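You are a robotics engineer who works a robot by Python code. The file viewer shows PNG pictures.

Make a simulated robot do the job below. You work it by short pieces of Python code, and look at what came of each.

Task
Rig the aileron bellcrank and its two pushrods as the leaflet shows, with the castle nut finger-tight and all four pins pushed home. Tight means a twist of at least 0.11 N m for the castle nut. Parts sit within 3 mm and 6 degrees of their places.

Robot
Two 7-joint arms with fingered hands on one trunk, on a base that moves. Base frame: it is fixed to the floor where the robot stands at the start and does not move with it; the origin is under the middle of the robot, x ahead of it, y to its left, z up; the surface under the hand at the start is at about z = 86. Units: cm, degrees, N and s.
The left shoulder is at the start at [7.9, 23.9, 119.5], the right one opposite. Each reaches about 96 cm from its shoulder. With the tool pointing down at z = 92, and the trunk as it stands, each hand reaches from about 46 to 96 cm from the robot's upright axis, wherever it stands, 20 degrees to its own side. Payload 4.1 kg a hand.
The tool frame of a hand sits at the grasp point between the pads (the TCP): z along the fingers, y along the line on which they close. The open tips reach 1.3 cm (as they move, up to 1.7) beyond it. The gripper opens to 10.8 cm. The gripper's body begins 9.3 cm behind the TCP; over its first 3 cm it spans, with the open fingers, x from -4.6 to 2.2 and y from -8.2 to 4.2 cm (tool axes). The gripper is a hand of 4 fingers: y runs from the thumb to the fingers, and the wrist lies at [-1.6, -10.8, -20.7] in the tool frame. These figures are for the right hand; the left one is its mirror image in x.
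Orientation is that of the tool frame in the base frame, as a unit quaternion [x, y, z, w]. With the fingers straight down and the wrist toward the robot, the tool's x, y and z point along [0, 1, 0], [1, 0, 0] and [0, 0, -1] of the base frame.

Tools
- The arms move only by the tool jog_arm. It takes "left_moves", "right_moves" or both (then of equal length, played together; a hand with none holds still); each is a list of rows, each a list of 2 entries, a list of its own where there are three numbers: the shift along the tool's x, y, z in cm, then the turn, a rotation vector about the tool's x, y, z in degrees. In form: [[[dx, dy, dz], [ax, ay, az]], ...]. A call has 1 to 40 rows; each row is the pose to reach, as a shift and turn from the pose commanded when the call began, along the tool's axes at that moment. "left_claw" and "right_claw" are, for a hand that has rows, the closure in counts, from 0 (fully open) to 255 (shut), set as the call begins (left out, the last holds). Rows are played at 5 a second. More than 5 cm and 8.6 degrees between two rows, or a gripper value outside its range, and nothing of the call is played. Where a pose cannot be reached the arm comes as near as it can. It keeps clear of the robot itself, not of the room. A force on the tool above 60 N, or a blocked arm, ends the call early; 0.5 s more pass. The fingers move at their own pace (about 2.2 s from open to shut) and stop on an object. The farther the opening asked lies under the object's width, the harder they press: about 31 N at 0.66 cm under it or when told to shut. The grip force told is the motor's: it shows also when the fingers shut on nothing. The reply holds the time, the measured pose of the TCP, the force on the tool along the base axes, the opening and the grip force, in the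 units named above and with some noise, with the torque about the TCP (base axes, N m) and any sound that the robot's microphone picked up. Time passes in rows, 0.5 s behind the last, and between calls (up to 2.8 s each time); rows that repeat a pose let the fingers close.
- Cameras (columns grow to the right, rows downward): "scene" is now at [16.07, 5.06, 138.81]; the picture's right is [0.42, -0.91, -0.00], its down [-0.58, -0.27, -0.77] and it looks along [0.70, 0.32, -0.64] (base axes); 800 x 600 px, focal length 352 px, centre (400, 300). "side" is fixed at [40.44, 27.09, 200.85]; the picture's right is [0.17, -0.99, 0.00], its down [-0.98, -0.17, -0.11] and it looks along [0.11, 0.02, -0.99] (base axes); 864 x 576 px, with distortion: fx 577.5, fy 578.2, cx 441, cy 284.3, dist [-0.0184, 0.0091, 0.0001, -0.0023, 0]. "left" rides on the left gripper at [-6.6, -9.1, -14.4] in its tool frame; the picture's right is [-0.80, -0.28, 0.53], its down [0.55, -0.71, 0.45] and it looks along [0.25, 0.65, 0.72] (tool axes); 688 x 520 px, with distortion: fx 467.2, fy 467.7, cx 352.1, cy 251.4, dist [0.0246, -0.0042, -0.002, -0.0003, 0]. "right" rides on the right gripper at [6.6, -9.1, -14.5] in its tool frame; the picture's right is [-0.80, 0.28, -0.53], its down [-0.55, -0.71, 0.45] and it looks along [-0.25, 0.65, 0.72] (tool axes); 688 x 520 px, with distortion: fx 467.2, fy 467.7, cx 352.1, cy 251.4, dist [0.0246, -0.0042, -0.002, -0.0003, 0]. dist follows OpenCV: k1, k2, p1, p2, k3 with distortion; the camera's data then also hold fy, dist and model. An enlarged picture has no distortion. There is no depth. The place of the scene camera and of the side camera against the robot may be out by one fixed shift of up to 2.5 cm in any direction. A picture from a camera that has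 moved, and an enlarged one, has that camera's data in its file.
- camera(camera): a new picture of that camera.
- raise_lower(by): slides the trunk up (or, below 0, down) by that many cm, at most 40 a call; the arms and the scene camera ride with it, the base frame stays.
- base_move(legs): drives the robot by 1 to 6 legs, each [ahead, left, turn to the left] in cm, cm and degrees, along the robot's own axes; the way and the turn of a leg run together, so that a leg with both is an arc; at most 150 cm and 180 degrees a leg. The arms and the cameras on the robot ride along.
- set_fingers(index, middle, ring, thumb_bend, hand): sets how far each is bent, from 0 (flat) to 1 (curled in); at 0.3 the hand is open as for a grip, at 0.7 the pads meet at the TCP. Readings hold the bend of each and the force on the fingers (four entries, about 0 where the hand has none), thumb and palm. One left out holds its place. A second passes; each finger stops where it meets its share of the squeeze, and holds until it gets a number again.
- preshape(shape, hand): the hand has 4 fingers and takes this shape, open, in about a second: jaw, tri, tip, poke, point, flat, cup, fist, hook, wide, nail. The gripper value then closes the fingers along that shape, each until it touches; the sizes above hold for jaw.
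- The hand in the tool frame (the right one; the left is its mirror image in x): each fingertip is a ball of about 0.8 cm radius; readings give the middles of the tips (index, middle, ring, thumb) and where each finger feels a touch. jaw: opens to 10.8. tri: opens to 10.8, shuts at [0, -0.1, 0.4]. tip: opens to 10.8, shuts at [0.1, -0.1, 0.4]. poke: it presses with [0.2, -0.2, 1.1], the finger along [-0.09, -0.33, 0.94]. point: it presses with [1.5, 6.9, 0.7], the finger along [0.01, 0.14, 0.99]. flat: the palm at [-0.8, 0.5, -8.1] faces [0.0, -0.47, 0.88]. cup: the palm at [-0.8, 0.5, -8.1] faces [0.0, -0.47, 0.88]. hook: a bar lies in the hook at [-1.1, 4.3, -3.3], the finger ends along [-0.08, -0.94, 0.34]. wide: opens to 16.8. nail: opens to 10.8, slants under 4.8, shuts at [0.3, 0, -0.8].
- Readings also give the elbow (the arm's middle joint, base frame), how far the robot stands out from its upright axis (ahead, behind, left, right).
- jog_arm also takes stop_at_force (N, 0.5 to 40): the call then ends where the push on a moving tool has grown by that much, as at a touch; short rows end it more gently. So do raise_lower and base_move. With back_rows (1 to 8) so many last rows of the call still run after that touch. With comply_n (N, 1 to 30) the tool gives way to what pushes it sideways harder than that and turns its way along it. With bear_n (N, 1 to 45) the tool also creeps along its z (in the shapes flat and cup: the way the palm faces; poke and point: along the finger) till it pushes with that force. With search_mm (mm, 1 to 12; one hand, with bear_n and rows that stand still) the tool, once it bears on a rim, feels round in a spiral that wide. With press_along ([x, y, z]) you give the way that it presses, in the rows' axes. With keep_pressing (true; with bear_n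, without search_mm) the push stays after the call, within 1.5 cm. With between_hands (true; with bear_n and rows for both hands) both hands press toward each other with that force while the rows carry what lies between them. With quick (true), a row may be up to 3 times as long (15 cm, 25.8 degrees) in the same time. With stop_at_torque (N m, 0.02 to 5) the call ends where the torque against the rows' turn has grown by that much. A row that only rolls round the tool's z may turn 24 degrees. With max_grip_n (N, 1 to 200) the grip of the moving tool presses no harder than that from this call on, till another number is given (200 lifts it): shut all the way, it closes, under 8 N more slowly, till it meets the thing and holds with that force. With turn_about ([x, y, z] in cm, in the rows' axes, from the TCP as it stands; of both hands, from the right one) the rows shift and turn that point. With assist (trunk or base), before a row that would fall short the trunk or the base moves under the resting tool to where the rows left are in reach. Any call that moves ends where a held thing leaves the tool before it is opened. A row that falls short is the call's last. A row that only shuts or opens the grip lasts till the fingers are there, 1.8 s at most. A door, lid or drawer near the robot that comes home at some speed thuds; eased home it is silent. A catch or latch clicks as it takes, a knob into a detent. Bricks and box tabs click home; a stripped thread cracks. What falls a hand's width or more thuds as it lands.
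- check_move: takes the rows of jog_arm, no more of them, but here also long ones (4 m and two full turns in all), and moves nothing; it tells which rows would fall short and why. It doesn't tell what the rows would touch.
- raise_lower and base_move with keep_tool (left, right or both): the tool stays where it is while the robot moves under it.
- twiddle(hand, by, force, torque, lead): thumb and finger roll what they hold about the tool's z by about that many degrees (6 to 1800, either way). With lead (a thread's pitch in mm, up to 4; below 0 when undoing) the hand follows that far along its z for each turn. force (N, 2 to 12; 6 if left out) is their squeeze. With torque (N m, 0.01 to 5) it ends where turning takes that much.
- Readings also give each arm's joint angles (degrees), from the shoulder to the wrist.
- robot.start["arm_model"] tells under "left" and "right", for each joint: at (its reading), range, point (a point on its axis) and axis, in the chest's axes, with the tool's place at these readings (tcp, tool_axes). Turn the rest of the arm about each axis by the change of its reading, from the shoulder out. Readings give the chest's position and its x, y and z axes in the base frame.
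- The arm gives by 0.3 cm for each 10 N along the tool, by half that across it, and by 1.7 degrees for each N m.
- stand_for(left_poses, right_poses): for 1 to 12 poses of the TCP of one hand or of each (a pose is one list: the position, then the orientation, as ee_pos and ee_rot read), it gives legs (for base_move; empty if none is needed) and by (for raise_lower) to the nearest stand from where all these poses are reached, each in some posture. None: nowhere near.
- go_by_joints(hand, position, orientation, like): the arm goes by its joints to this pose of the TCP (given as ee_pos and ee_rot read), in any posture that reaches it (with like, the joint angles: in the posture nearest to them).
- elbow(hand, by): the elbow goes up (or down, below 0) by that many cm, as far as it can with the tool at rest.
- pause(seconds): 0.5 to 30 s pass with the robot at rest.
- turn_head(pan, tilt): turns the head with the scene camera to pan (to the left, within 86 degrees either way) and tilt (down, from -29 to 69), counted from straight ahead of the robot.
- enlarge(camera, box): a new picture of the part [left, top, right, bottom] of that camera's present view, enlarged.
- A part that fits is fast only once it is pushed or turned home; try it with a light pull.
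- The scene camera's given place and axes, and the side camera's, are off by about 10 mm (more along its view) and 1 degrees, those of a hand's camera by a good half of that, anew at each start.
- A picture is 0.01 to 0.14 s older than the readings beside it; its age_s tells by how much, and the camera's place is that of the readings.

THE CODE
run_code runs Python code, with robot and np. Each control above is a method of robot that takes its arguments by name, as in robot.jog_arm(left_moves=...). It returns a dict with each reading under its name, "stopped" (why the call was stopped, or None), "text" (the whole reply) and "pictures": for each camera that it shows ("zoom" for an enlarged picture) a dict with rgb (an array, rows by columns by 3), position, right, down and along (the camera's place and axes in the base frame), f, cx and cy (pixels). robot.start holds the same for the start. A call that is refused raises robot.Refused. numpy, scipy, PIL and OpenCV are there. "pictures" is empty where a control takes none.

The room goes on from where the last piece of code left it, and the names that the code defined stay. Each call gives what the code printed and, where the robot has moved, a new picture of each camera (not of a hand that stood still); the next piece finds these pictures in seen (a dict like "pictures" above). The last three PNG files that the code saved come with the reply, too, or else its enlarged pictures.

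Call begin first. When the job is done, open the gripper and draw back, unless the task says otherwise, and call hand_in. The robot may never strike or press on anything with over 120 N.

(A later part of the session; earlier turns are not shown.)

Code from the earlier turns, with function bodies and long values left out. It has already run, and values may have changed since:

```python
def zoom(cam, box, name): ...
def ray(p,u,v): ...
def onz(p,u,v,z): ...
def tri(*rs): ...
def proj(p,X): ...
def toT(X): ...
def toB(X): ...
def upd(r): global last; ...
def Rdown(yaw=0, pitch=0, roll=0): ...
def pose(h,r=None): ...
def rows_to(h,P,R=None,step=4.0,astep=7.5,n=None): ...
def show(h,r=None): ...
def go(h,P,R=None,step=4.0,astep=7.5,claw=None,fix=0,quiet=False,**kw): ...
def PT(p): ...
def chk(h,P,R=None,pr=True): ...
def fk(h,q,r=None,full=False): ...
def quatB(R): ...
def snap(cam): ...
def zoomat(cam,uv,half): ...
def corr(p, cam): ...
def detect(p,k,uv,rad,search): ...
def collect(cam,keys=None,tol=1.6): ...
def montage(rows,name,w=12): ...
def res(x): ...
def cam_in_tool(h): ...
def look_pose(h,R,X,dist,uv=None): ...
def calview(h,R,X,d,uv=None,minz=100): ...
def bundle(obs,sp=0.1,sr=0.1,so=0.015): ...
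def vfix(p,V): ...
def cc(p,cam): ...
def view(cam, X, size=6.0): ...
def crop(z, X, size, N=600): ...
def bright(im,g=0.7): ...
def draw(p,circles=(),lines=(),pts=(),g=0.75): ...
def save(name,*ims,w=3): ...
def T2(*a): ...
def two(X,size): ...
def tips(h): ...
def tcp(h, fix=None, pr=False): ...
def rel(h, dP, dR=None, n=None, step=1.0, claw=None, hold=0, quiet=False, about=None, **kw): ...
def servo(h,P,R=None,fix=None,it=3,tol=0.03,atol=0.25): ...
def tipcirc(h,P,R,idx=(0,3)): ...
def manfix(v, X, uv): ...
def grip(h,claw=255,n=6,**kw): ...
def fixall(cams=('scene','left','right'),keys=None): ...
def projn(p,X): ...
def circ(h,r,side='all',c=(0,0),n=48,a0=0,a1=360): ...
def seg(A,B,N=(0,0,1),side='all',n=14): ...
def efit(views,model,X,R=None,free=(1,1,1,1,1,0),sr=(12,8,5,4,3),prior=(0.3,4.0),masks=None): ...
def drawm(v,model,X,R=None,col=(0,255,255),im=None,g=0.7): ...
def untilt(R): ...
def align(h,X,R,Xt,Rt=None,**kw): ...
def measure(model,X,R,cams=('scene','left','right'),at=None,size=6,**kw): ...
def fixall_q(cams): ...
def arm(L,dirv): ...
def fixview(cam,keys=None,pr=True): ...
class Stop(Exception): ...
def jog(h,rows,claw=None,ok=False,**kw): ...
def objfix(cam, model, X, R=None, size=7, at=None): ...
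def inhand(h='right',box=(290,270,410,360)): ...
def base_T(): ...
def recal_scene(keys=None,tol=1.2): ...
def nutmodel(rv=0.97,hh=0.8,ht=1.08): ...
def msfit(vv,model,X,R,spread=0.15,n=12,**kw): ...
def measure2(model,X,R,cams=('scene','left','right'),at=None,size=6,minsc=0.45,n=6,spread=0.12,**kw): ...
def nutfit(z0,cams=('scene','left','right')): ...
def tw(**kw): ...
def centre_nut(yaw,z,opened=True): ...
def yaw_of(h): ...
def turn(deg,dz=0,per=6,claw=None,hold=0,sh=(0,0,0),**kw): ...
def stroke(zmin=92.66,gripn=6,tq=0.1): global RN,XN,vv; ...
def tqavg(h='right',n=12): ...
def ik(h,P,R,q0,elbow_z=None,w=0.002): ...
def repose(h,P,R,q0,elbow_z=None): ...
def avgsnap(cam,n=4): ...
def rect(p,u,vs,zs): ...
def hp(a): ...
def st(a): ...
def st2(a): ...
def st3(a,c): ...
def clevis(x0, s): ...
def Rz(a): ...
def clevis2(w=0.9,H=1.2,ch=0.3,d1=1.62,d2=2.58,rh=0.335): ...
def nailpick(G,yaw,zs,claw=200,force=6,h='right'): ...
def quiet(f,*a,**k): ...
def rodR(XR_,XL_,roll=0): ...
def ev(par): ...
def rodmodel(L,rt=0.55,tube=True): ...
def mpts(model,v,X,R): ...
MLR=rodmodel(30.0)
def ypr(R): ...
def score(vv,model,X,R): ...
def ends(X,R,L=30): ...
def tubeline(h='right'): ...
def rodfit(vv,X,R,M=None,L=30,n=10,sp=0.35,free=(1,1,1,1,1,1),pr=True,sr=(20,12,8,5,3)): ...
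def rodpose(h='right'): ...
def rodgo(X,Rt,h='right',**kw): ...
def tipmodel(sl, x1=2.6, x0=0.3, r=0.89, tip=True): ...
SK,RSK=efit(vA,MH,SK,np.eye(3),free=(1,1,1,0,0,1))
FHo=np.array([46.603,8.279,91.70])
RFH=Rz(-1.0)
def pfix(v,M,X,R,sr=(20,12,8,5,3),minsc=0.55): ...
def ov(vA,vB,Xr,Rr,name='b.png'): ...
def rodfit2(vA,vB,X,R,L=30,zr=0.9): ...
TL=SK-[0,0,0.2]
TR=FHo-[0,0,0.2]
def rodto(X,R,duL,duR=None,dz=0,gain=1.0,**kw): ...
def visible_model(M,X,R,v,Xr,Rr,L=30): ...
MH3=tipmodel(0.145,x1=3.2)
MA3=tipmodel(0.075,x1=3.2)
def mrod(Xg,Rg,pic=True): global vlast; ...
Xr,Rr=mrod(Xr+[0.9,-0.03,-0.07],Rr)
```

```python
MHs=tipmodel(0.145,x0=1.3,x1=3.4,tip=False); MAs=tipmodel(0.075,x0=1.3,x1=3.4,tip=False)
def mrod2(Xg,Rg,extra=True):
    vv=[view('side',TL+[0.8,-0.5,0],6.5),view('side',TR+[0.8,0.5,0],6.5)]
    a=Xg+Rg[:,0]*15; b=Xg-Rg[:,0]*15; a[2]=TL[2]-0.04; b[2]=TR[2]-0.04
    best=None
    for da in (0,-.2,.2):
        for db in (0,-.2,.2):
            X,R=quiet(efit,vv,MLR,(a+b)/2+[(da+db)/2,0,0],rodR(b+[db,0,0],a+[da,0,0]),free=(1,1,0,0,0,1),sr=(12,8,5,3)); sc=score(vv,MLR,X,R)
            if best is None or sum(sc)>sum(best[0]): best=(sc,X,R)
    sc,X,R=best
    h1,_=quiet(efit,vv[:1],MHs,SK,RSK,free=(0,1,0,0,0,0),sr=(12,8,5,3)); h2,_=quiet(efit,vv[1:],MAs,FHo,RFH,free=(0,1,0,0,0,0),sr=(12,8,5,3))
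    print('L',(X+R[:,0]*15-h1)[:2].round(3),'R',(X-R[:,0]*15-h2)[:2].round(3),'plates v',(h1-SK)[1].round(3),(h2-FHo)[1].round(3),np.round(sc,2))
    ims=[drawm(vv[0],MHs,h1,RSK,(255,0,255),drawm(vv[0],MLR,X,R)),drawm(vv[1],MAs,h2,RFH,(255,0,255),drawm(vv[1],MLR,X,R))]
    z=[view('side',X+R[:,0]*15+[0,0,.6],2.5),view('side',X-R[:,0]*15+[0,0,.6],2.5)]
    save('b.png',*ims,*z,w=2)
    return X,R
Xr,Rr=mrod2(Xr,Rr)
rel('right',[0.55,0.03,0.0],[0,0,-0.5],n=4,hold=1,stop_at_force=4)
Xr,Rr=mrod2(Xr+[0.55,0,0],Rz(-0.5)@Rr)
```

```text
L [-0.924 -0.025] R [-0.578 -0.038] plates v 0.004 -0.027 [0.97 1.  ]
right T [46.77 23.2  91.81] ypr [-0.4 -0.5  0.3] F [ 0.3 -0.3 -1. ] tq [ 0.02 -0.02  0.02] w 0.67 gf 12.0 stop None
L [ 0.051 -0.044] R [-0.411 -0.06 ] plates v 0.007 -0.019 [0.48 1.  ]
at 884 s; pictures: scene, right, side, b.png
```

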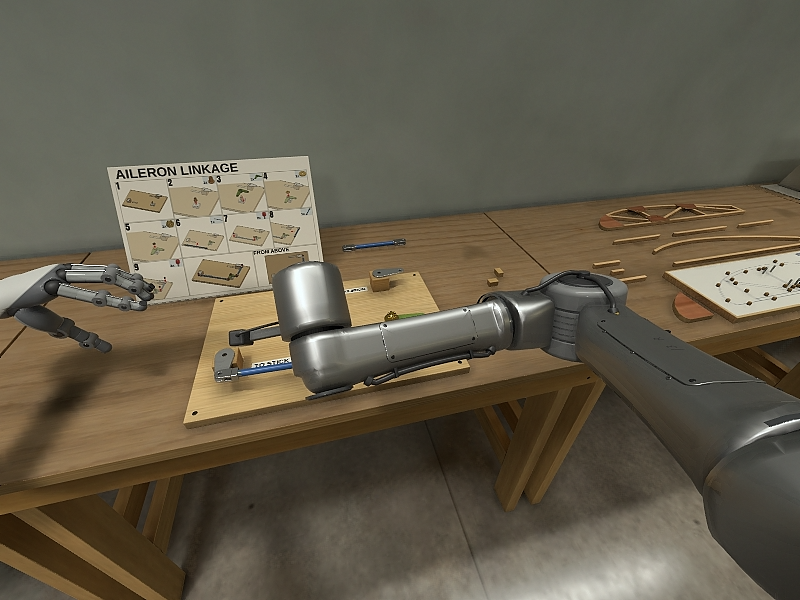

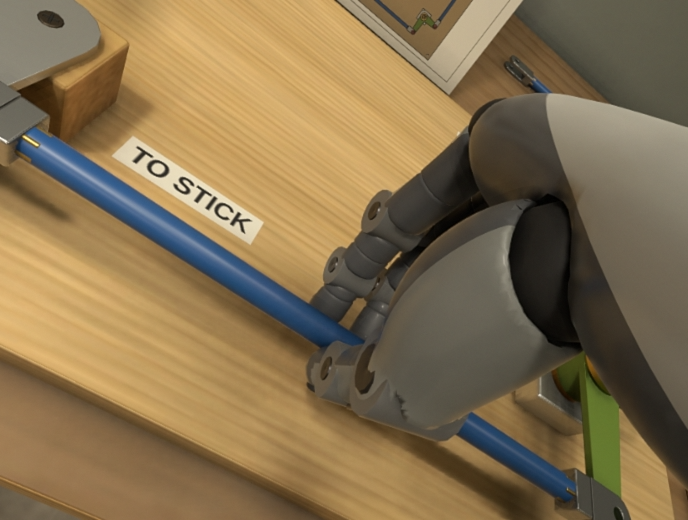

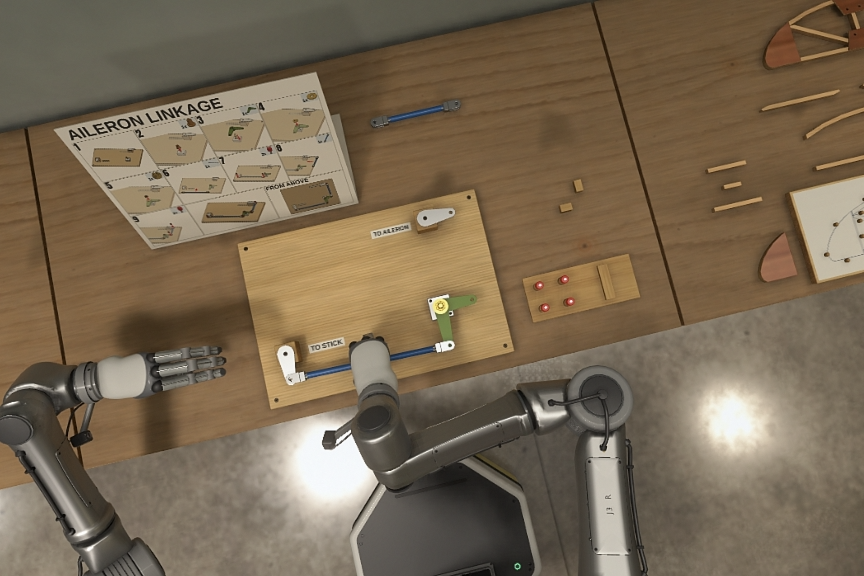

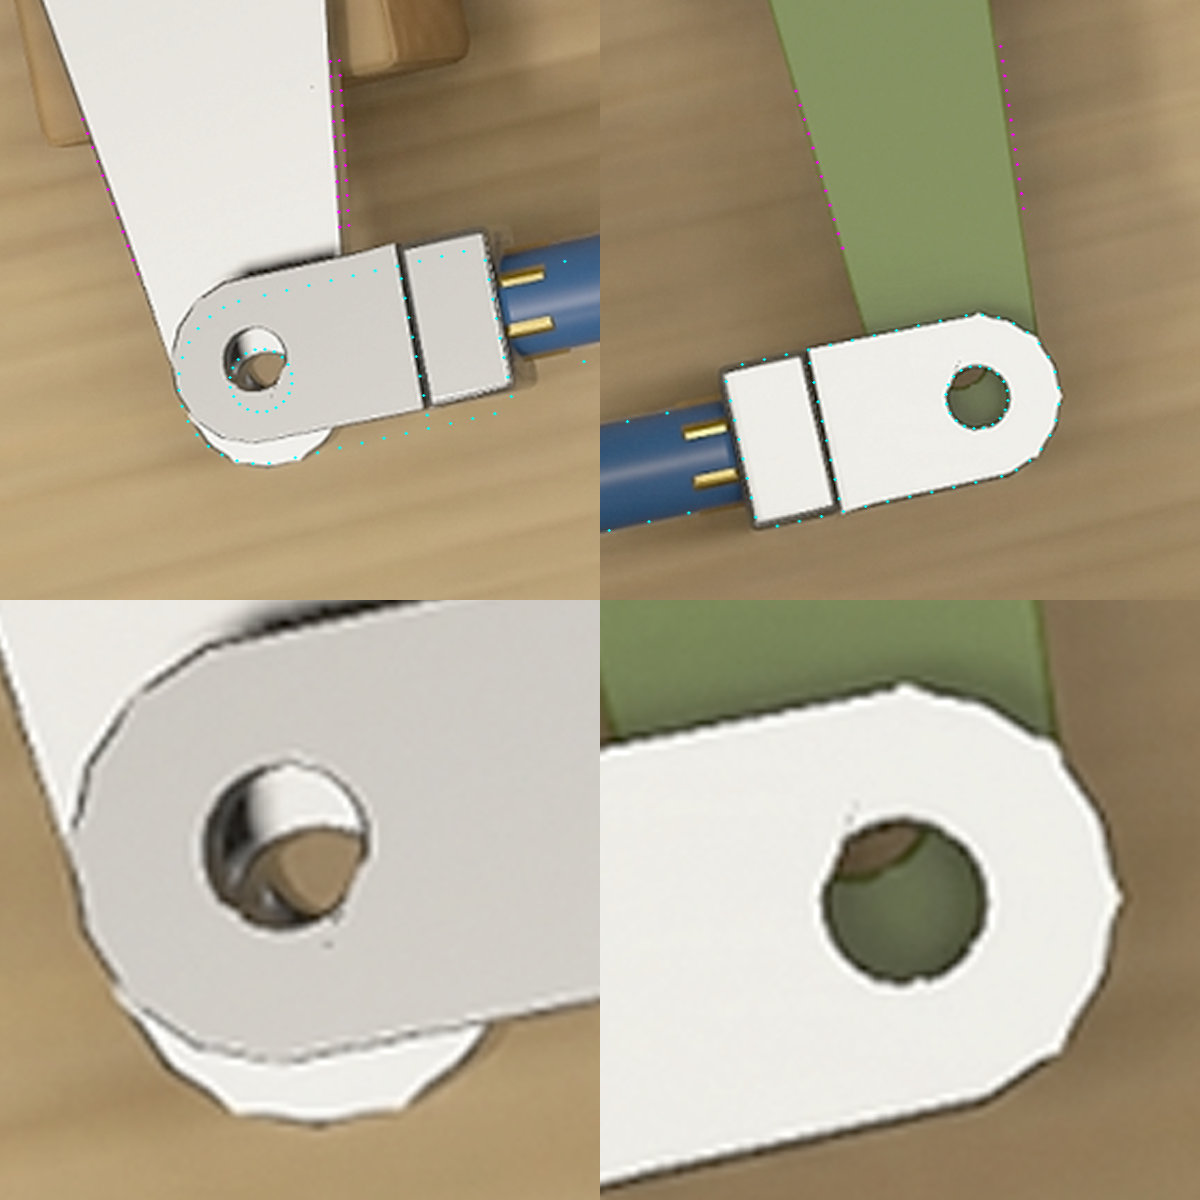

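```python
def mrod2(Xg,Rg):
    vv=[view('side',TL+[0.8,-0.5,0],6.5),view('side',TR+[0.8,0.5,0],6.5)]
    a=Xg+Rg[:,0]*15; b=Xg-Rg[:,0]*15; a[2]=TL[2]-0.04; b[2]=TR[2]-0.04
    for it in range(2):
        for e in (0,1):
            best=None
            for d in (0,-.15,.15,-.3,.3,-.5,.5):
                a2=a+[d*(e==0),0,0]; b2=b+[d*(e==1),0,0]
                X,R=quiet(efit,vv,MLR,(a2+b2)/2,rodR(b2,a2),free=(1,1,0,0,0,1),sr=(10,6,4,3)); sc=score(vv,MLR,X,R)
                if best is None or sum(sc)>sum(best[0]): best=(sc,X,R)
            sc,X,R=best; a=X+R[:,0]*15; b=X-R[:,0]*15
        if min(sc)>0.85: break
    h1,_=quiet(efit,vv[:1],MHs,SK,RSK,free=(0,1,0,0,0,0),sr=(12,8,5,3)); h2,_=quiet(efit,vv[1:],MAs,FHo,RFH,free=(0,1,0,0,0,0),sr=(12,8,5,3))
    print('L',(a-h1)[:2].round(3),'R',(b-h2)[:2].round(3),'plates v',(h1-SK)[1].round(3),(h2-FHo)[1].round(3),np.round(sc,2))
    ims=[drawm(vv[0],MHs,h1,RSK,(255,0,255),drawm(vv[0],MLR,X,R)),drawm(vv[1],MAs,h2,RFH,(255,0,255),drawm(vv[1],MLR,X,R))]
    z=[view('side',a+[0,0,.6],2.5),view('side',b+[0,0,.6],2.5)]
    save('b.png',*ims,*z,w=2)
    return X,R
Xr,Rr=mrod2(Xr,Rr)
rel('right',[0.06,0.03,0.0],[0,0,0.8],n=3,hold=1)
Xr,Rr=mrod2(Xr+[0.06,0,0],Rz(1.0)@Rr)
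```

```text
L [ 0.279 -0.045] R [-0.415 -0.07 ] plates v 0.006 -0.006 [0.98 1.  ]
right T [46.7  23.25 91.68] ypr [ 0.6 -0.5  0.6] F [-0.2  0.4 -1.1] tq [ 0.01  0.04 -0.02] w 0.66 gf 12.2 stop None
L [0.116 0.094] R [-0.072  0.033] plates v 0.006 0.021 [0.99 1.  ]
at 885 s; pictures: scene, side, b.png
```

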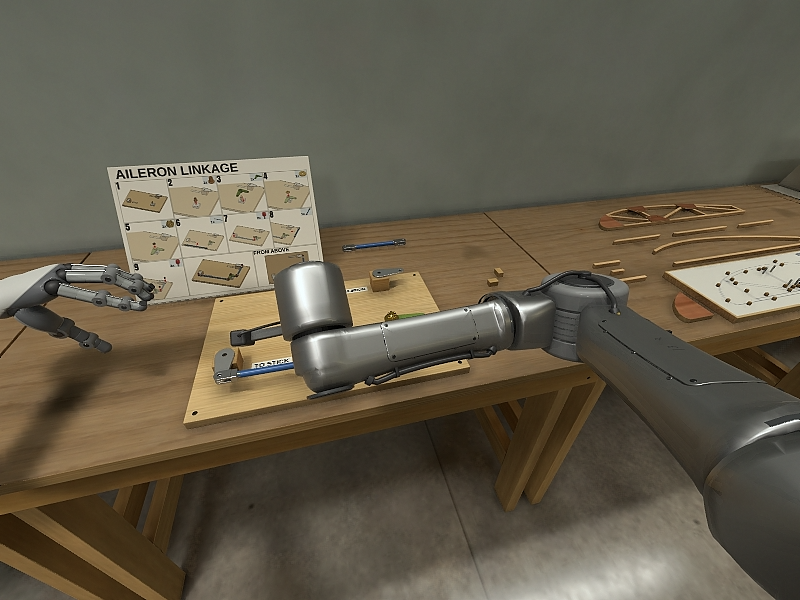

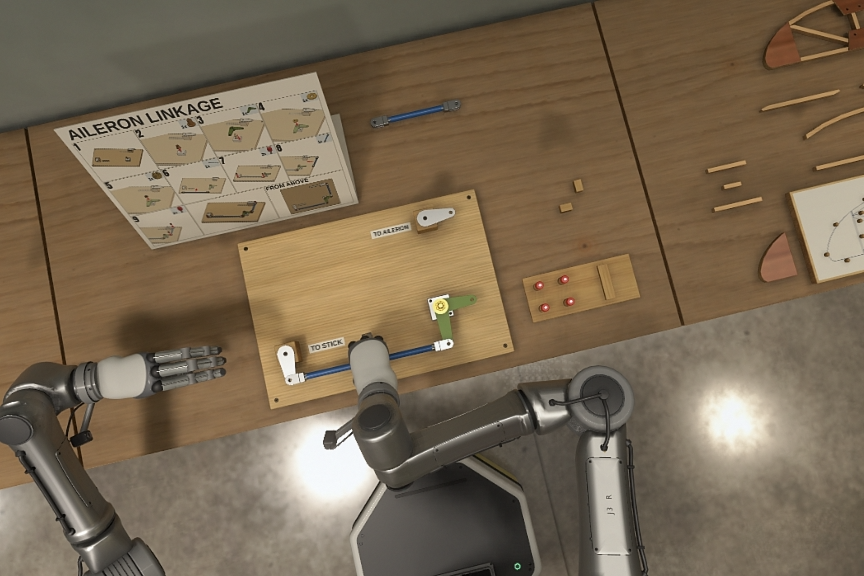

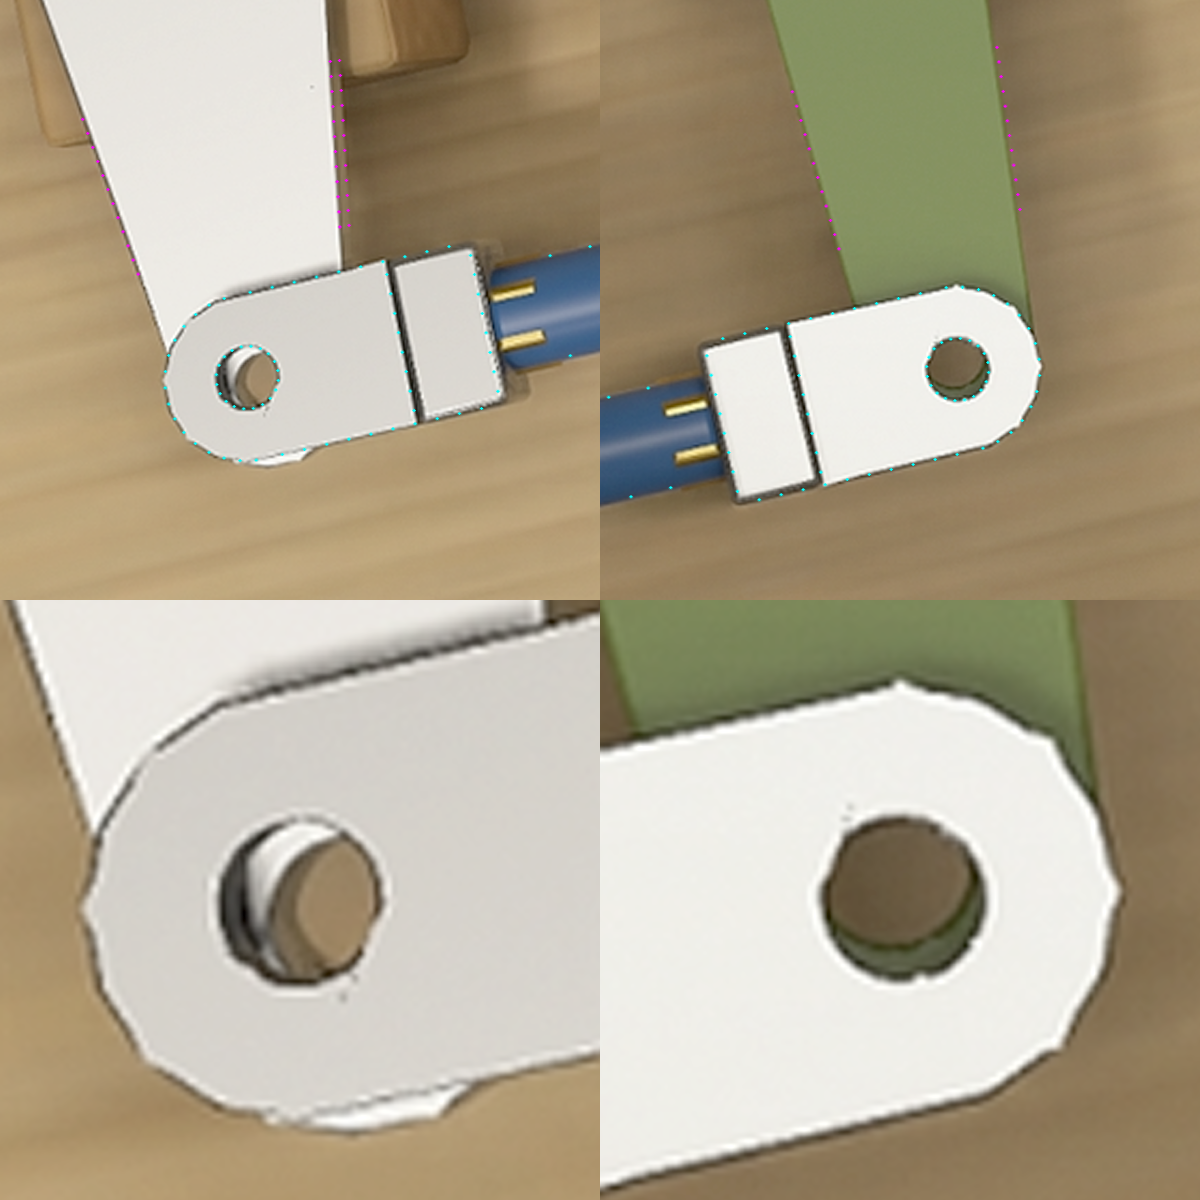

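```python
rel('right',[0.0,-0.04,0.0],[0,0,0.3],n=2,hold=1)
Xr,Rr=mrod2(Xr,Rz(0.3)@Rr)
```

```text
right T [46.68 23.26 91.86] ypr [ 0.6 -0.5  0.6] F [ 0.1 -0.1 -1.1] tq [-0.   -0.01 -0.01] w 0.61 gf 12.1 stop None
L [0.07  0.027] R [-0.111 -0.024] plates v 0.006 0.013 [0.99 1.  ]
at 886 s; pictures: scene, side, b.png
```

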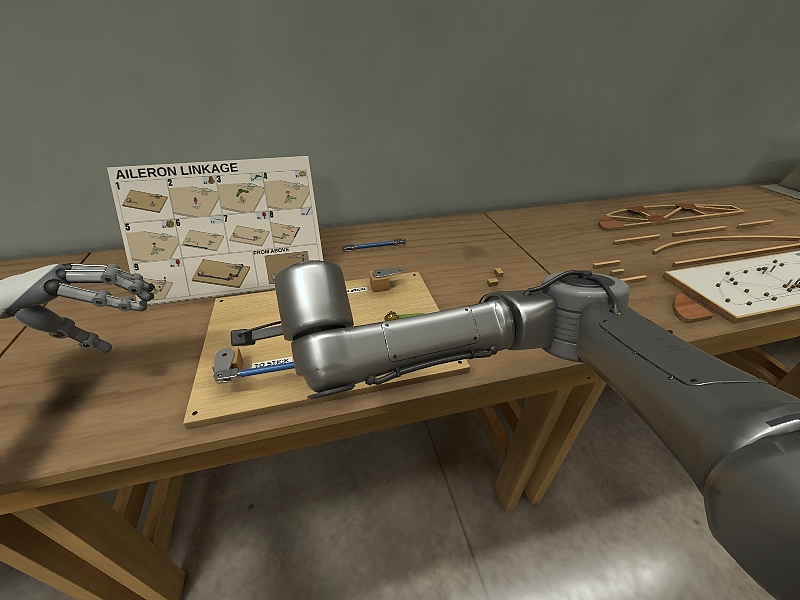

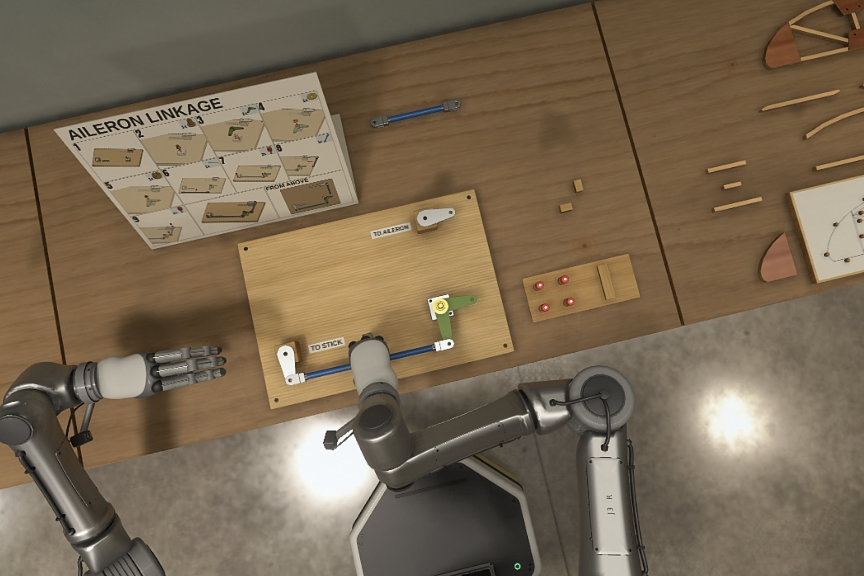

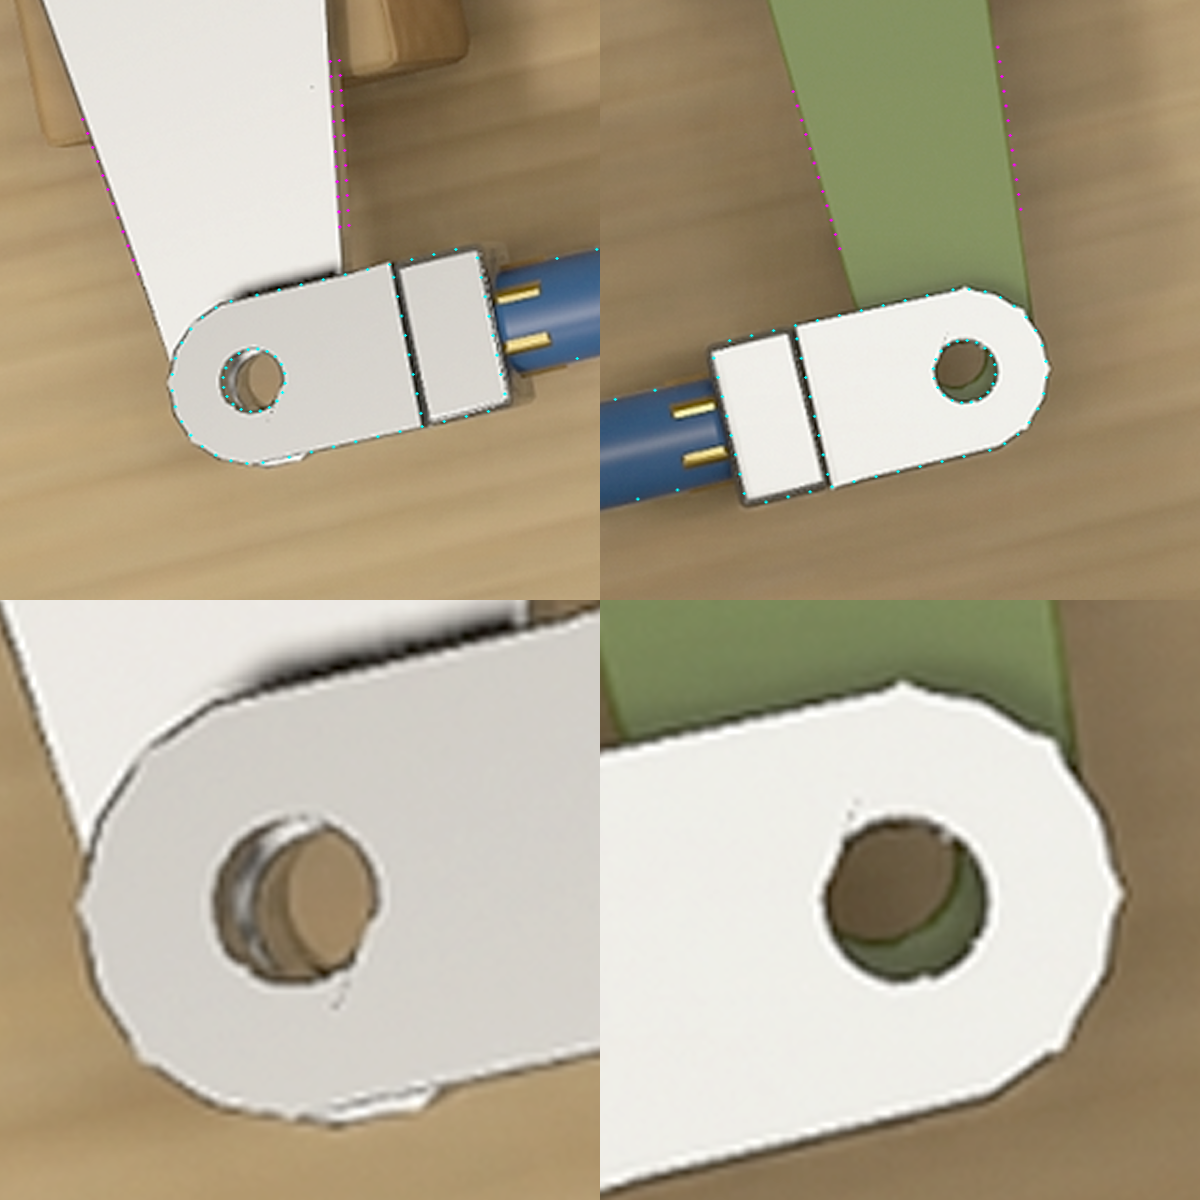

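```python
rel('right',[0.04,0.0,0.0],[0,0,0.35],n=2,hold=1)
Xr,Rr=mrod2(Xr,Rz(0.3)@Rr)
```

```text
right T [46.68 23.28 91.84] ypr [ 1.1 -0.8  0.4] F [ 0.3  0.4 -1.1] tq [ 0.01 -0.01  0.01] w 0.66 gf 12.0 stop None
L [-0.052  0.053] R [0.023 0.001] plates v 0.007 0.012 [0.98 1.  ]
at 887 s; pictures: scene, side, b.png
```

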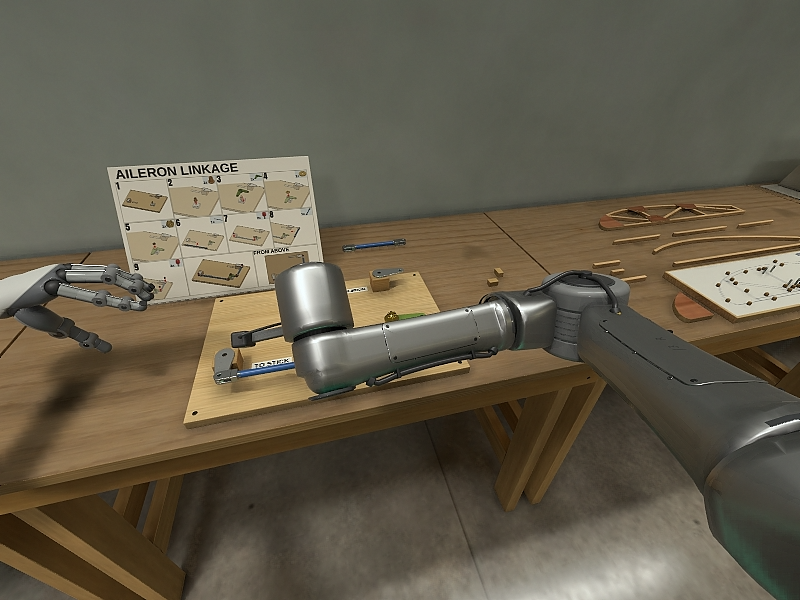

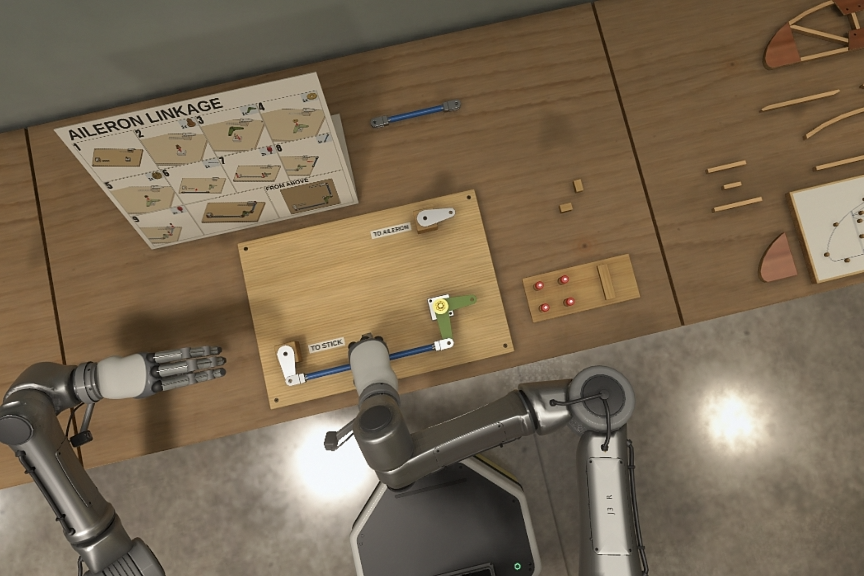

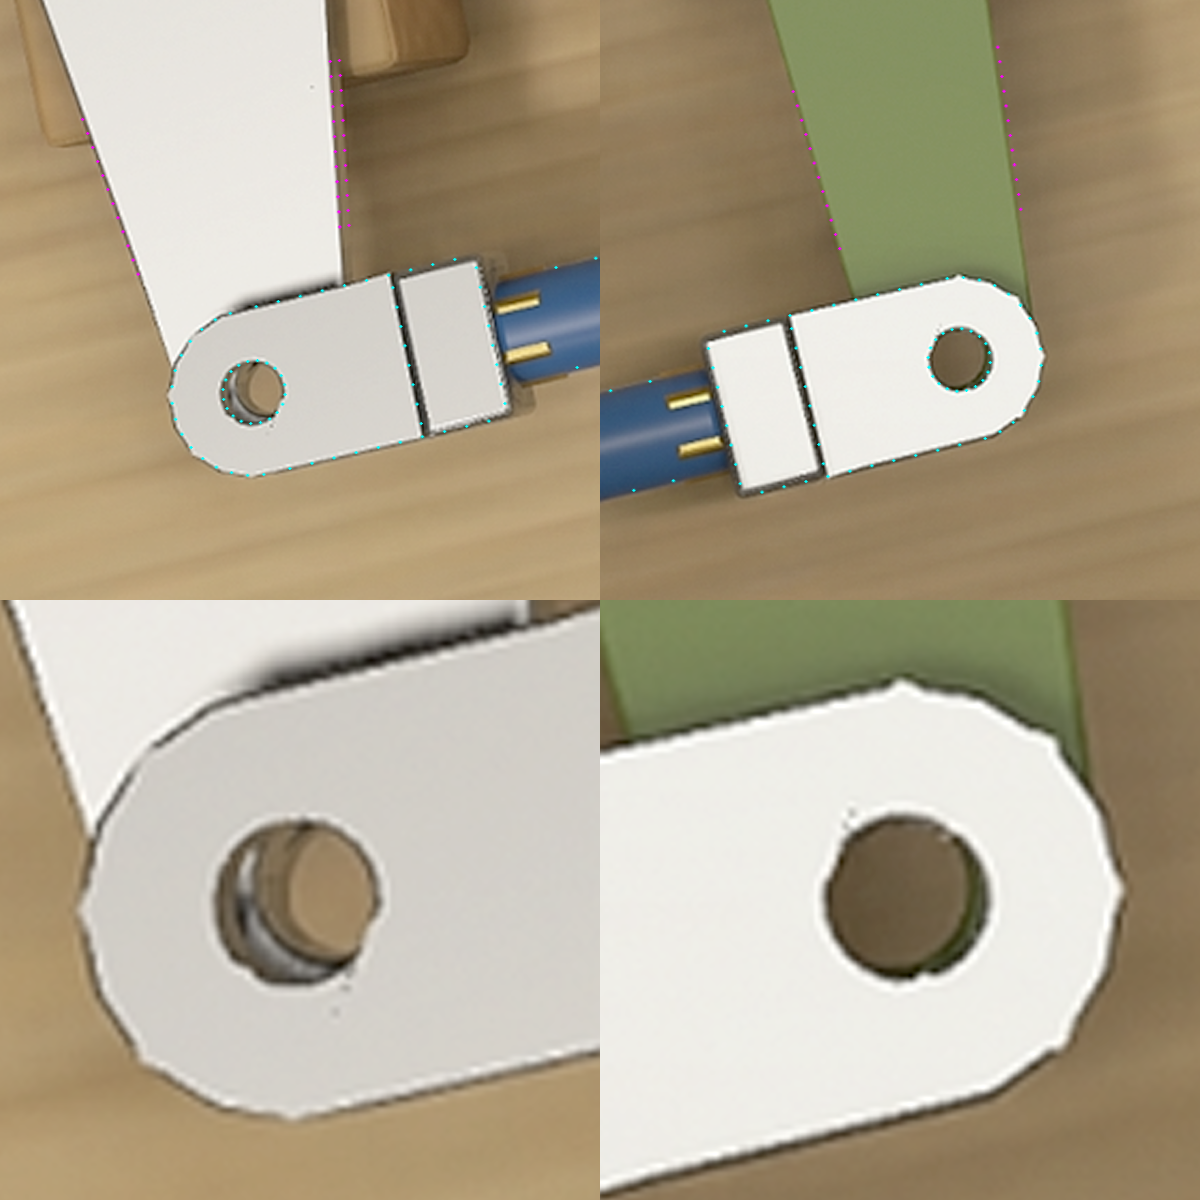

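```python
grip('right',255,3,max_grip_n=4)
grip('right',195,4)
Xr,Rr=mrod2(Xr,Rr)
```

```text
right T [46.68 23.28 91.84] ypr [ 1.1 -0.8  0.4] F [-0.  -0.  -0.8] tq [-0.   -0.03  0.  ] w 0.45 gf 4.8 stop None
   tips [[1.02, 1.01, 0.43], [0.01, -1.3, 0.42]] [2.3, 2.0, 0.1, 0.1, 4.3, 0.1]
right T [46.79 23.19 91.69] ypr [ 1.1 -0.8  0.4] F [-0.1  0.1 -0.1] tq [-0.01  0.    0.  ] w 2.3 gf 0.0 stop None
   tips [[0.97, 2.07, 0.5], [-0.11, -2.11, 0.39]] [0.0, 0.0, 0.1, 0.0, 0.1, 0.0]
L [-0.33  0.  ] R [ 0.321 -0.035] plates v 0.005 0.001 [0.96 1.  ]
at 890 s; pictures: scene, right, side, b.png
```

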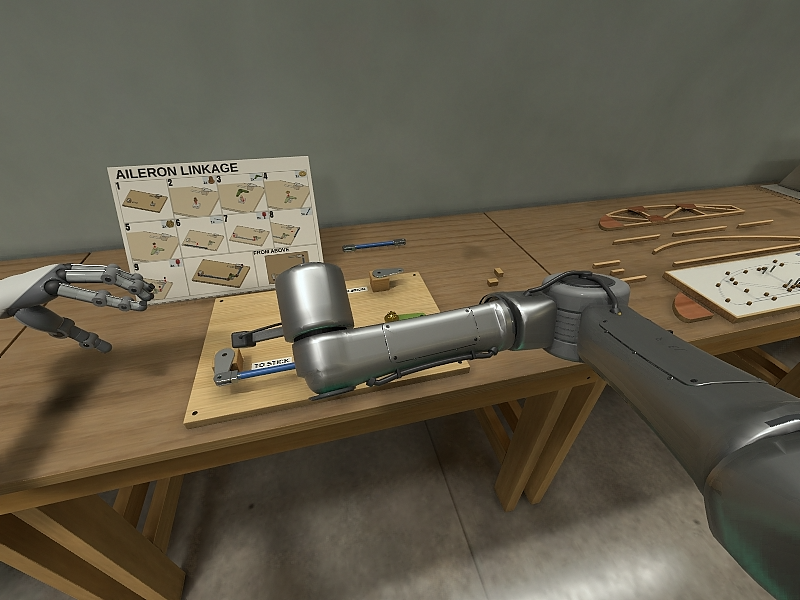

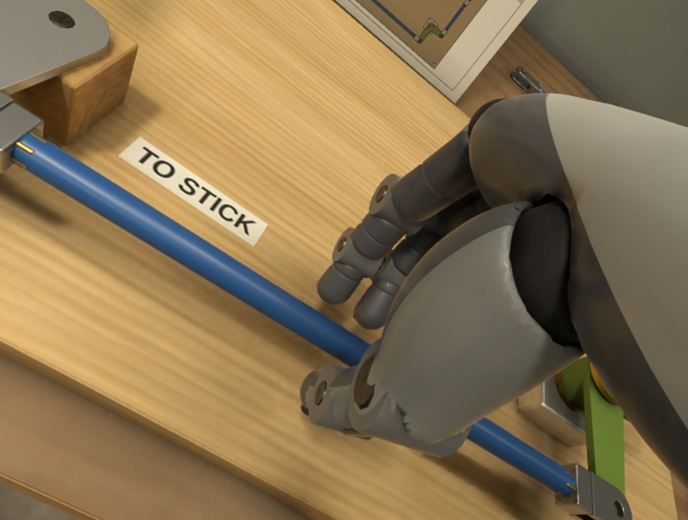

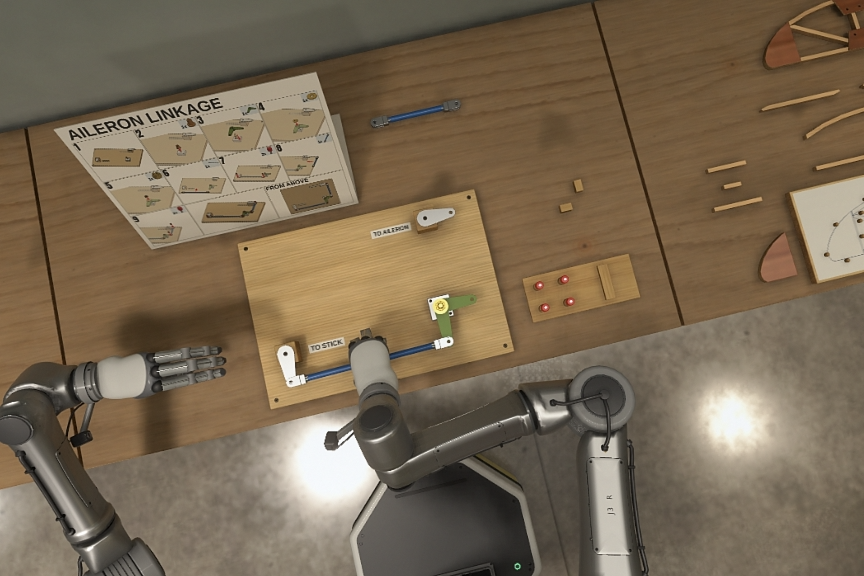

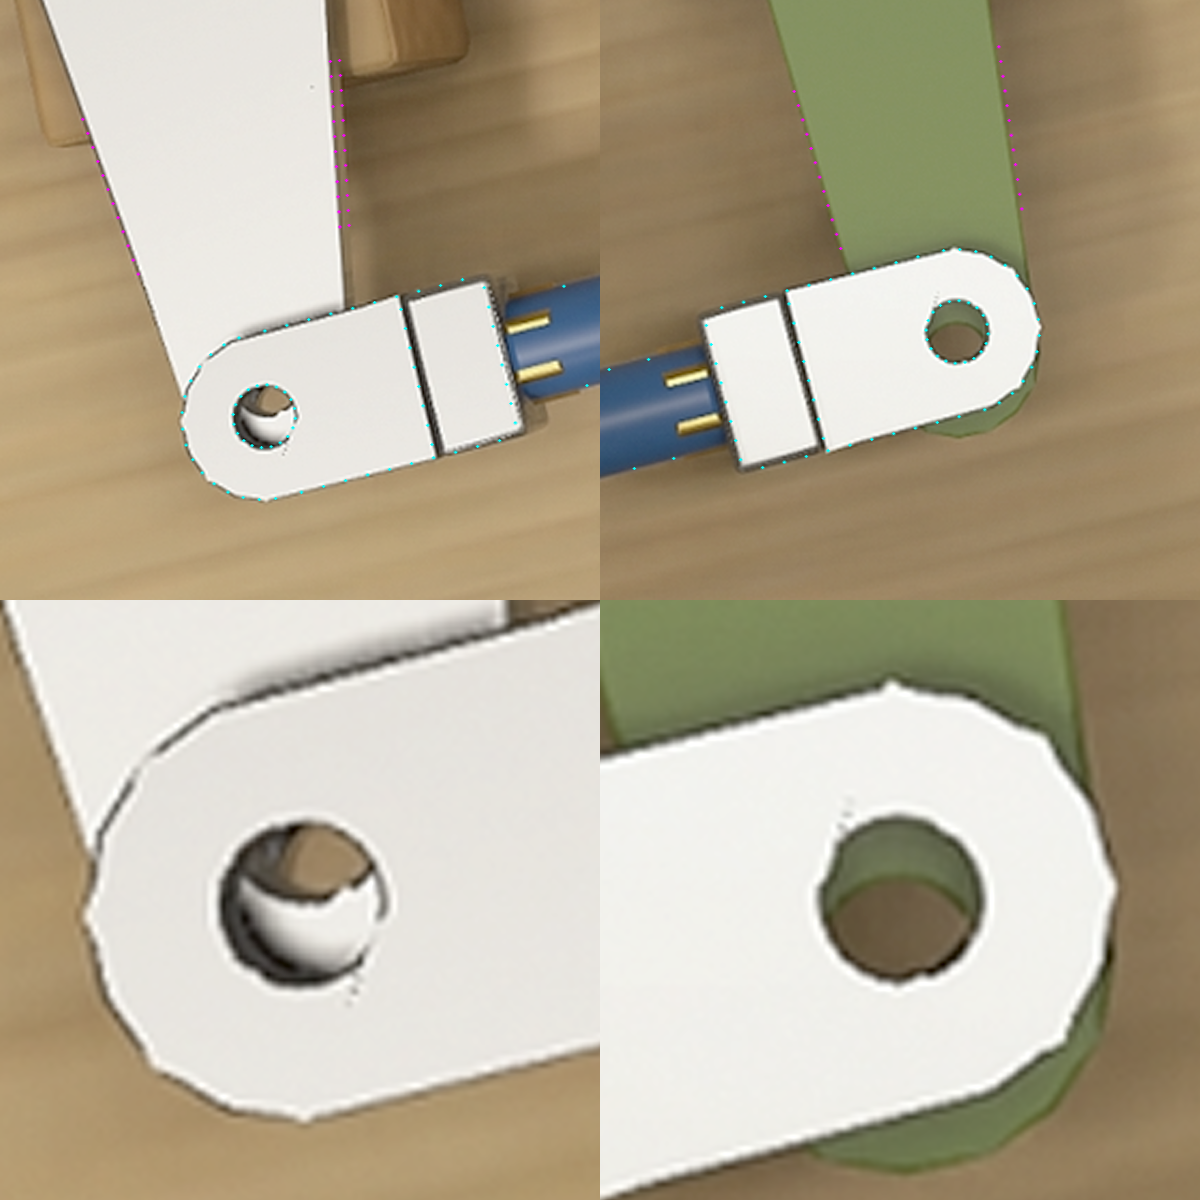

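```python
def offs(X,R): return (X+R[:,0]*15-SK)[:2],(X-R[:,0]*15-FHo)[:2]
rel('right',[0.0,8.0,0.0],step=1.5,hold=1)
Xr,Rr=mrod2(Xr,Rr)
for k in range(14):
    d=-offs(Xr,Rr)[0][0]
    if d<0.035: break
    moved=abs(d-0.33)>0.02
    rel('right',[0.2 if k<2 else (0.1 if not moved else max(0.03,min(0.1,d*0.4))),0,0],n=2,quiet=True)
    Xr,Rr=mrod2(Xr,Rr)
show('right')
```

```text
right T [46.73 31.16 91.98] ypr [ 1.1 -0.8  0.4] F [ 0.4 -0.5  0. ] tq [ 0.01 -0.05 -0.01] w 2.3 gf 0.0 stop None
L [-0.329  0.004] R [ 0.32  -0.033] plates v 0.003 0.001 [0.88 1.  ]
L [-0.329  0.006] R [ 0.319 -0.036] plates v 0.002 0.004 [0.91 1.  ]
L [-0.33   0.004] R [ 0.32  -0.035] plates v 0.003 0.003 [0.87 1.  ]
L [-0.317  0.004] R [ 0.32  -0.033] plates v 0.003 0.0 [0.96 1.  ]
L [-0.273  0.013] R [ 0.323 -0.029] plates v 0.003 0.005 [0.94 1.  ]
L [-0.018  0.018] R [ 0.336 -0.027] plates v 0.004 0.005 [0.93 1.  ]
right T [47.44 31.18 91.74] ypr [ 1.1 -0.8  0.4] F [-0.9  0.3 -1.1] tq [-0.02  0.01  0.02] w 2.3 gf 0.0 stop None
at 895 s; pictures: scene, right, side, b.png
```

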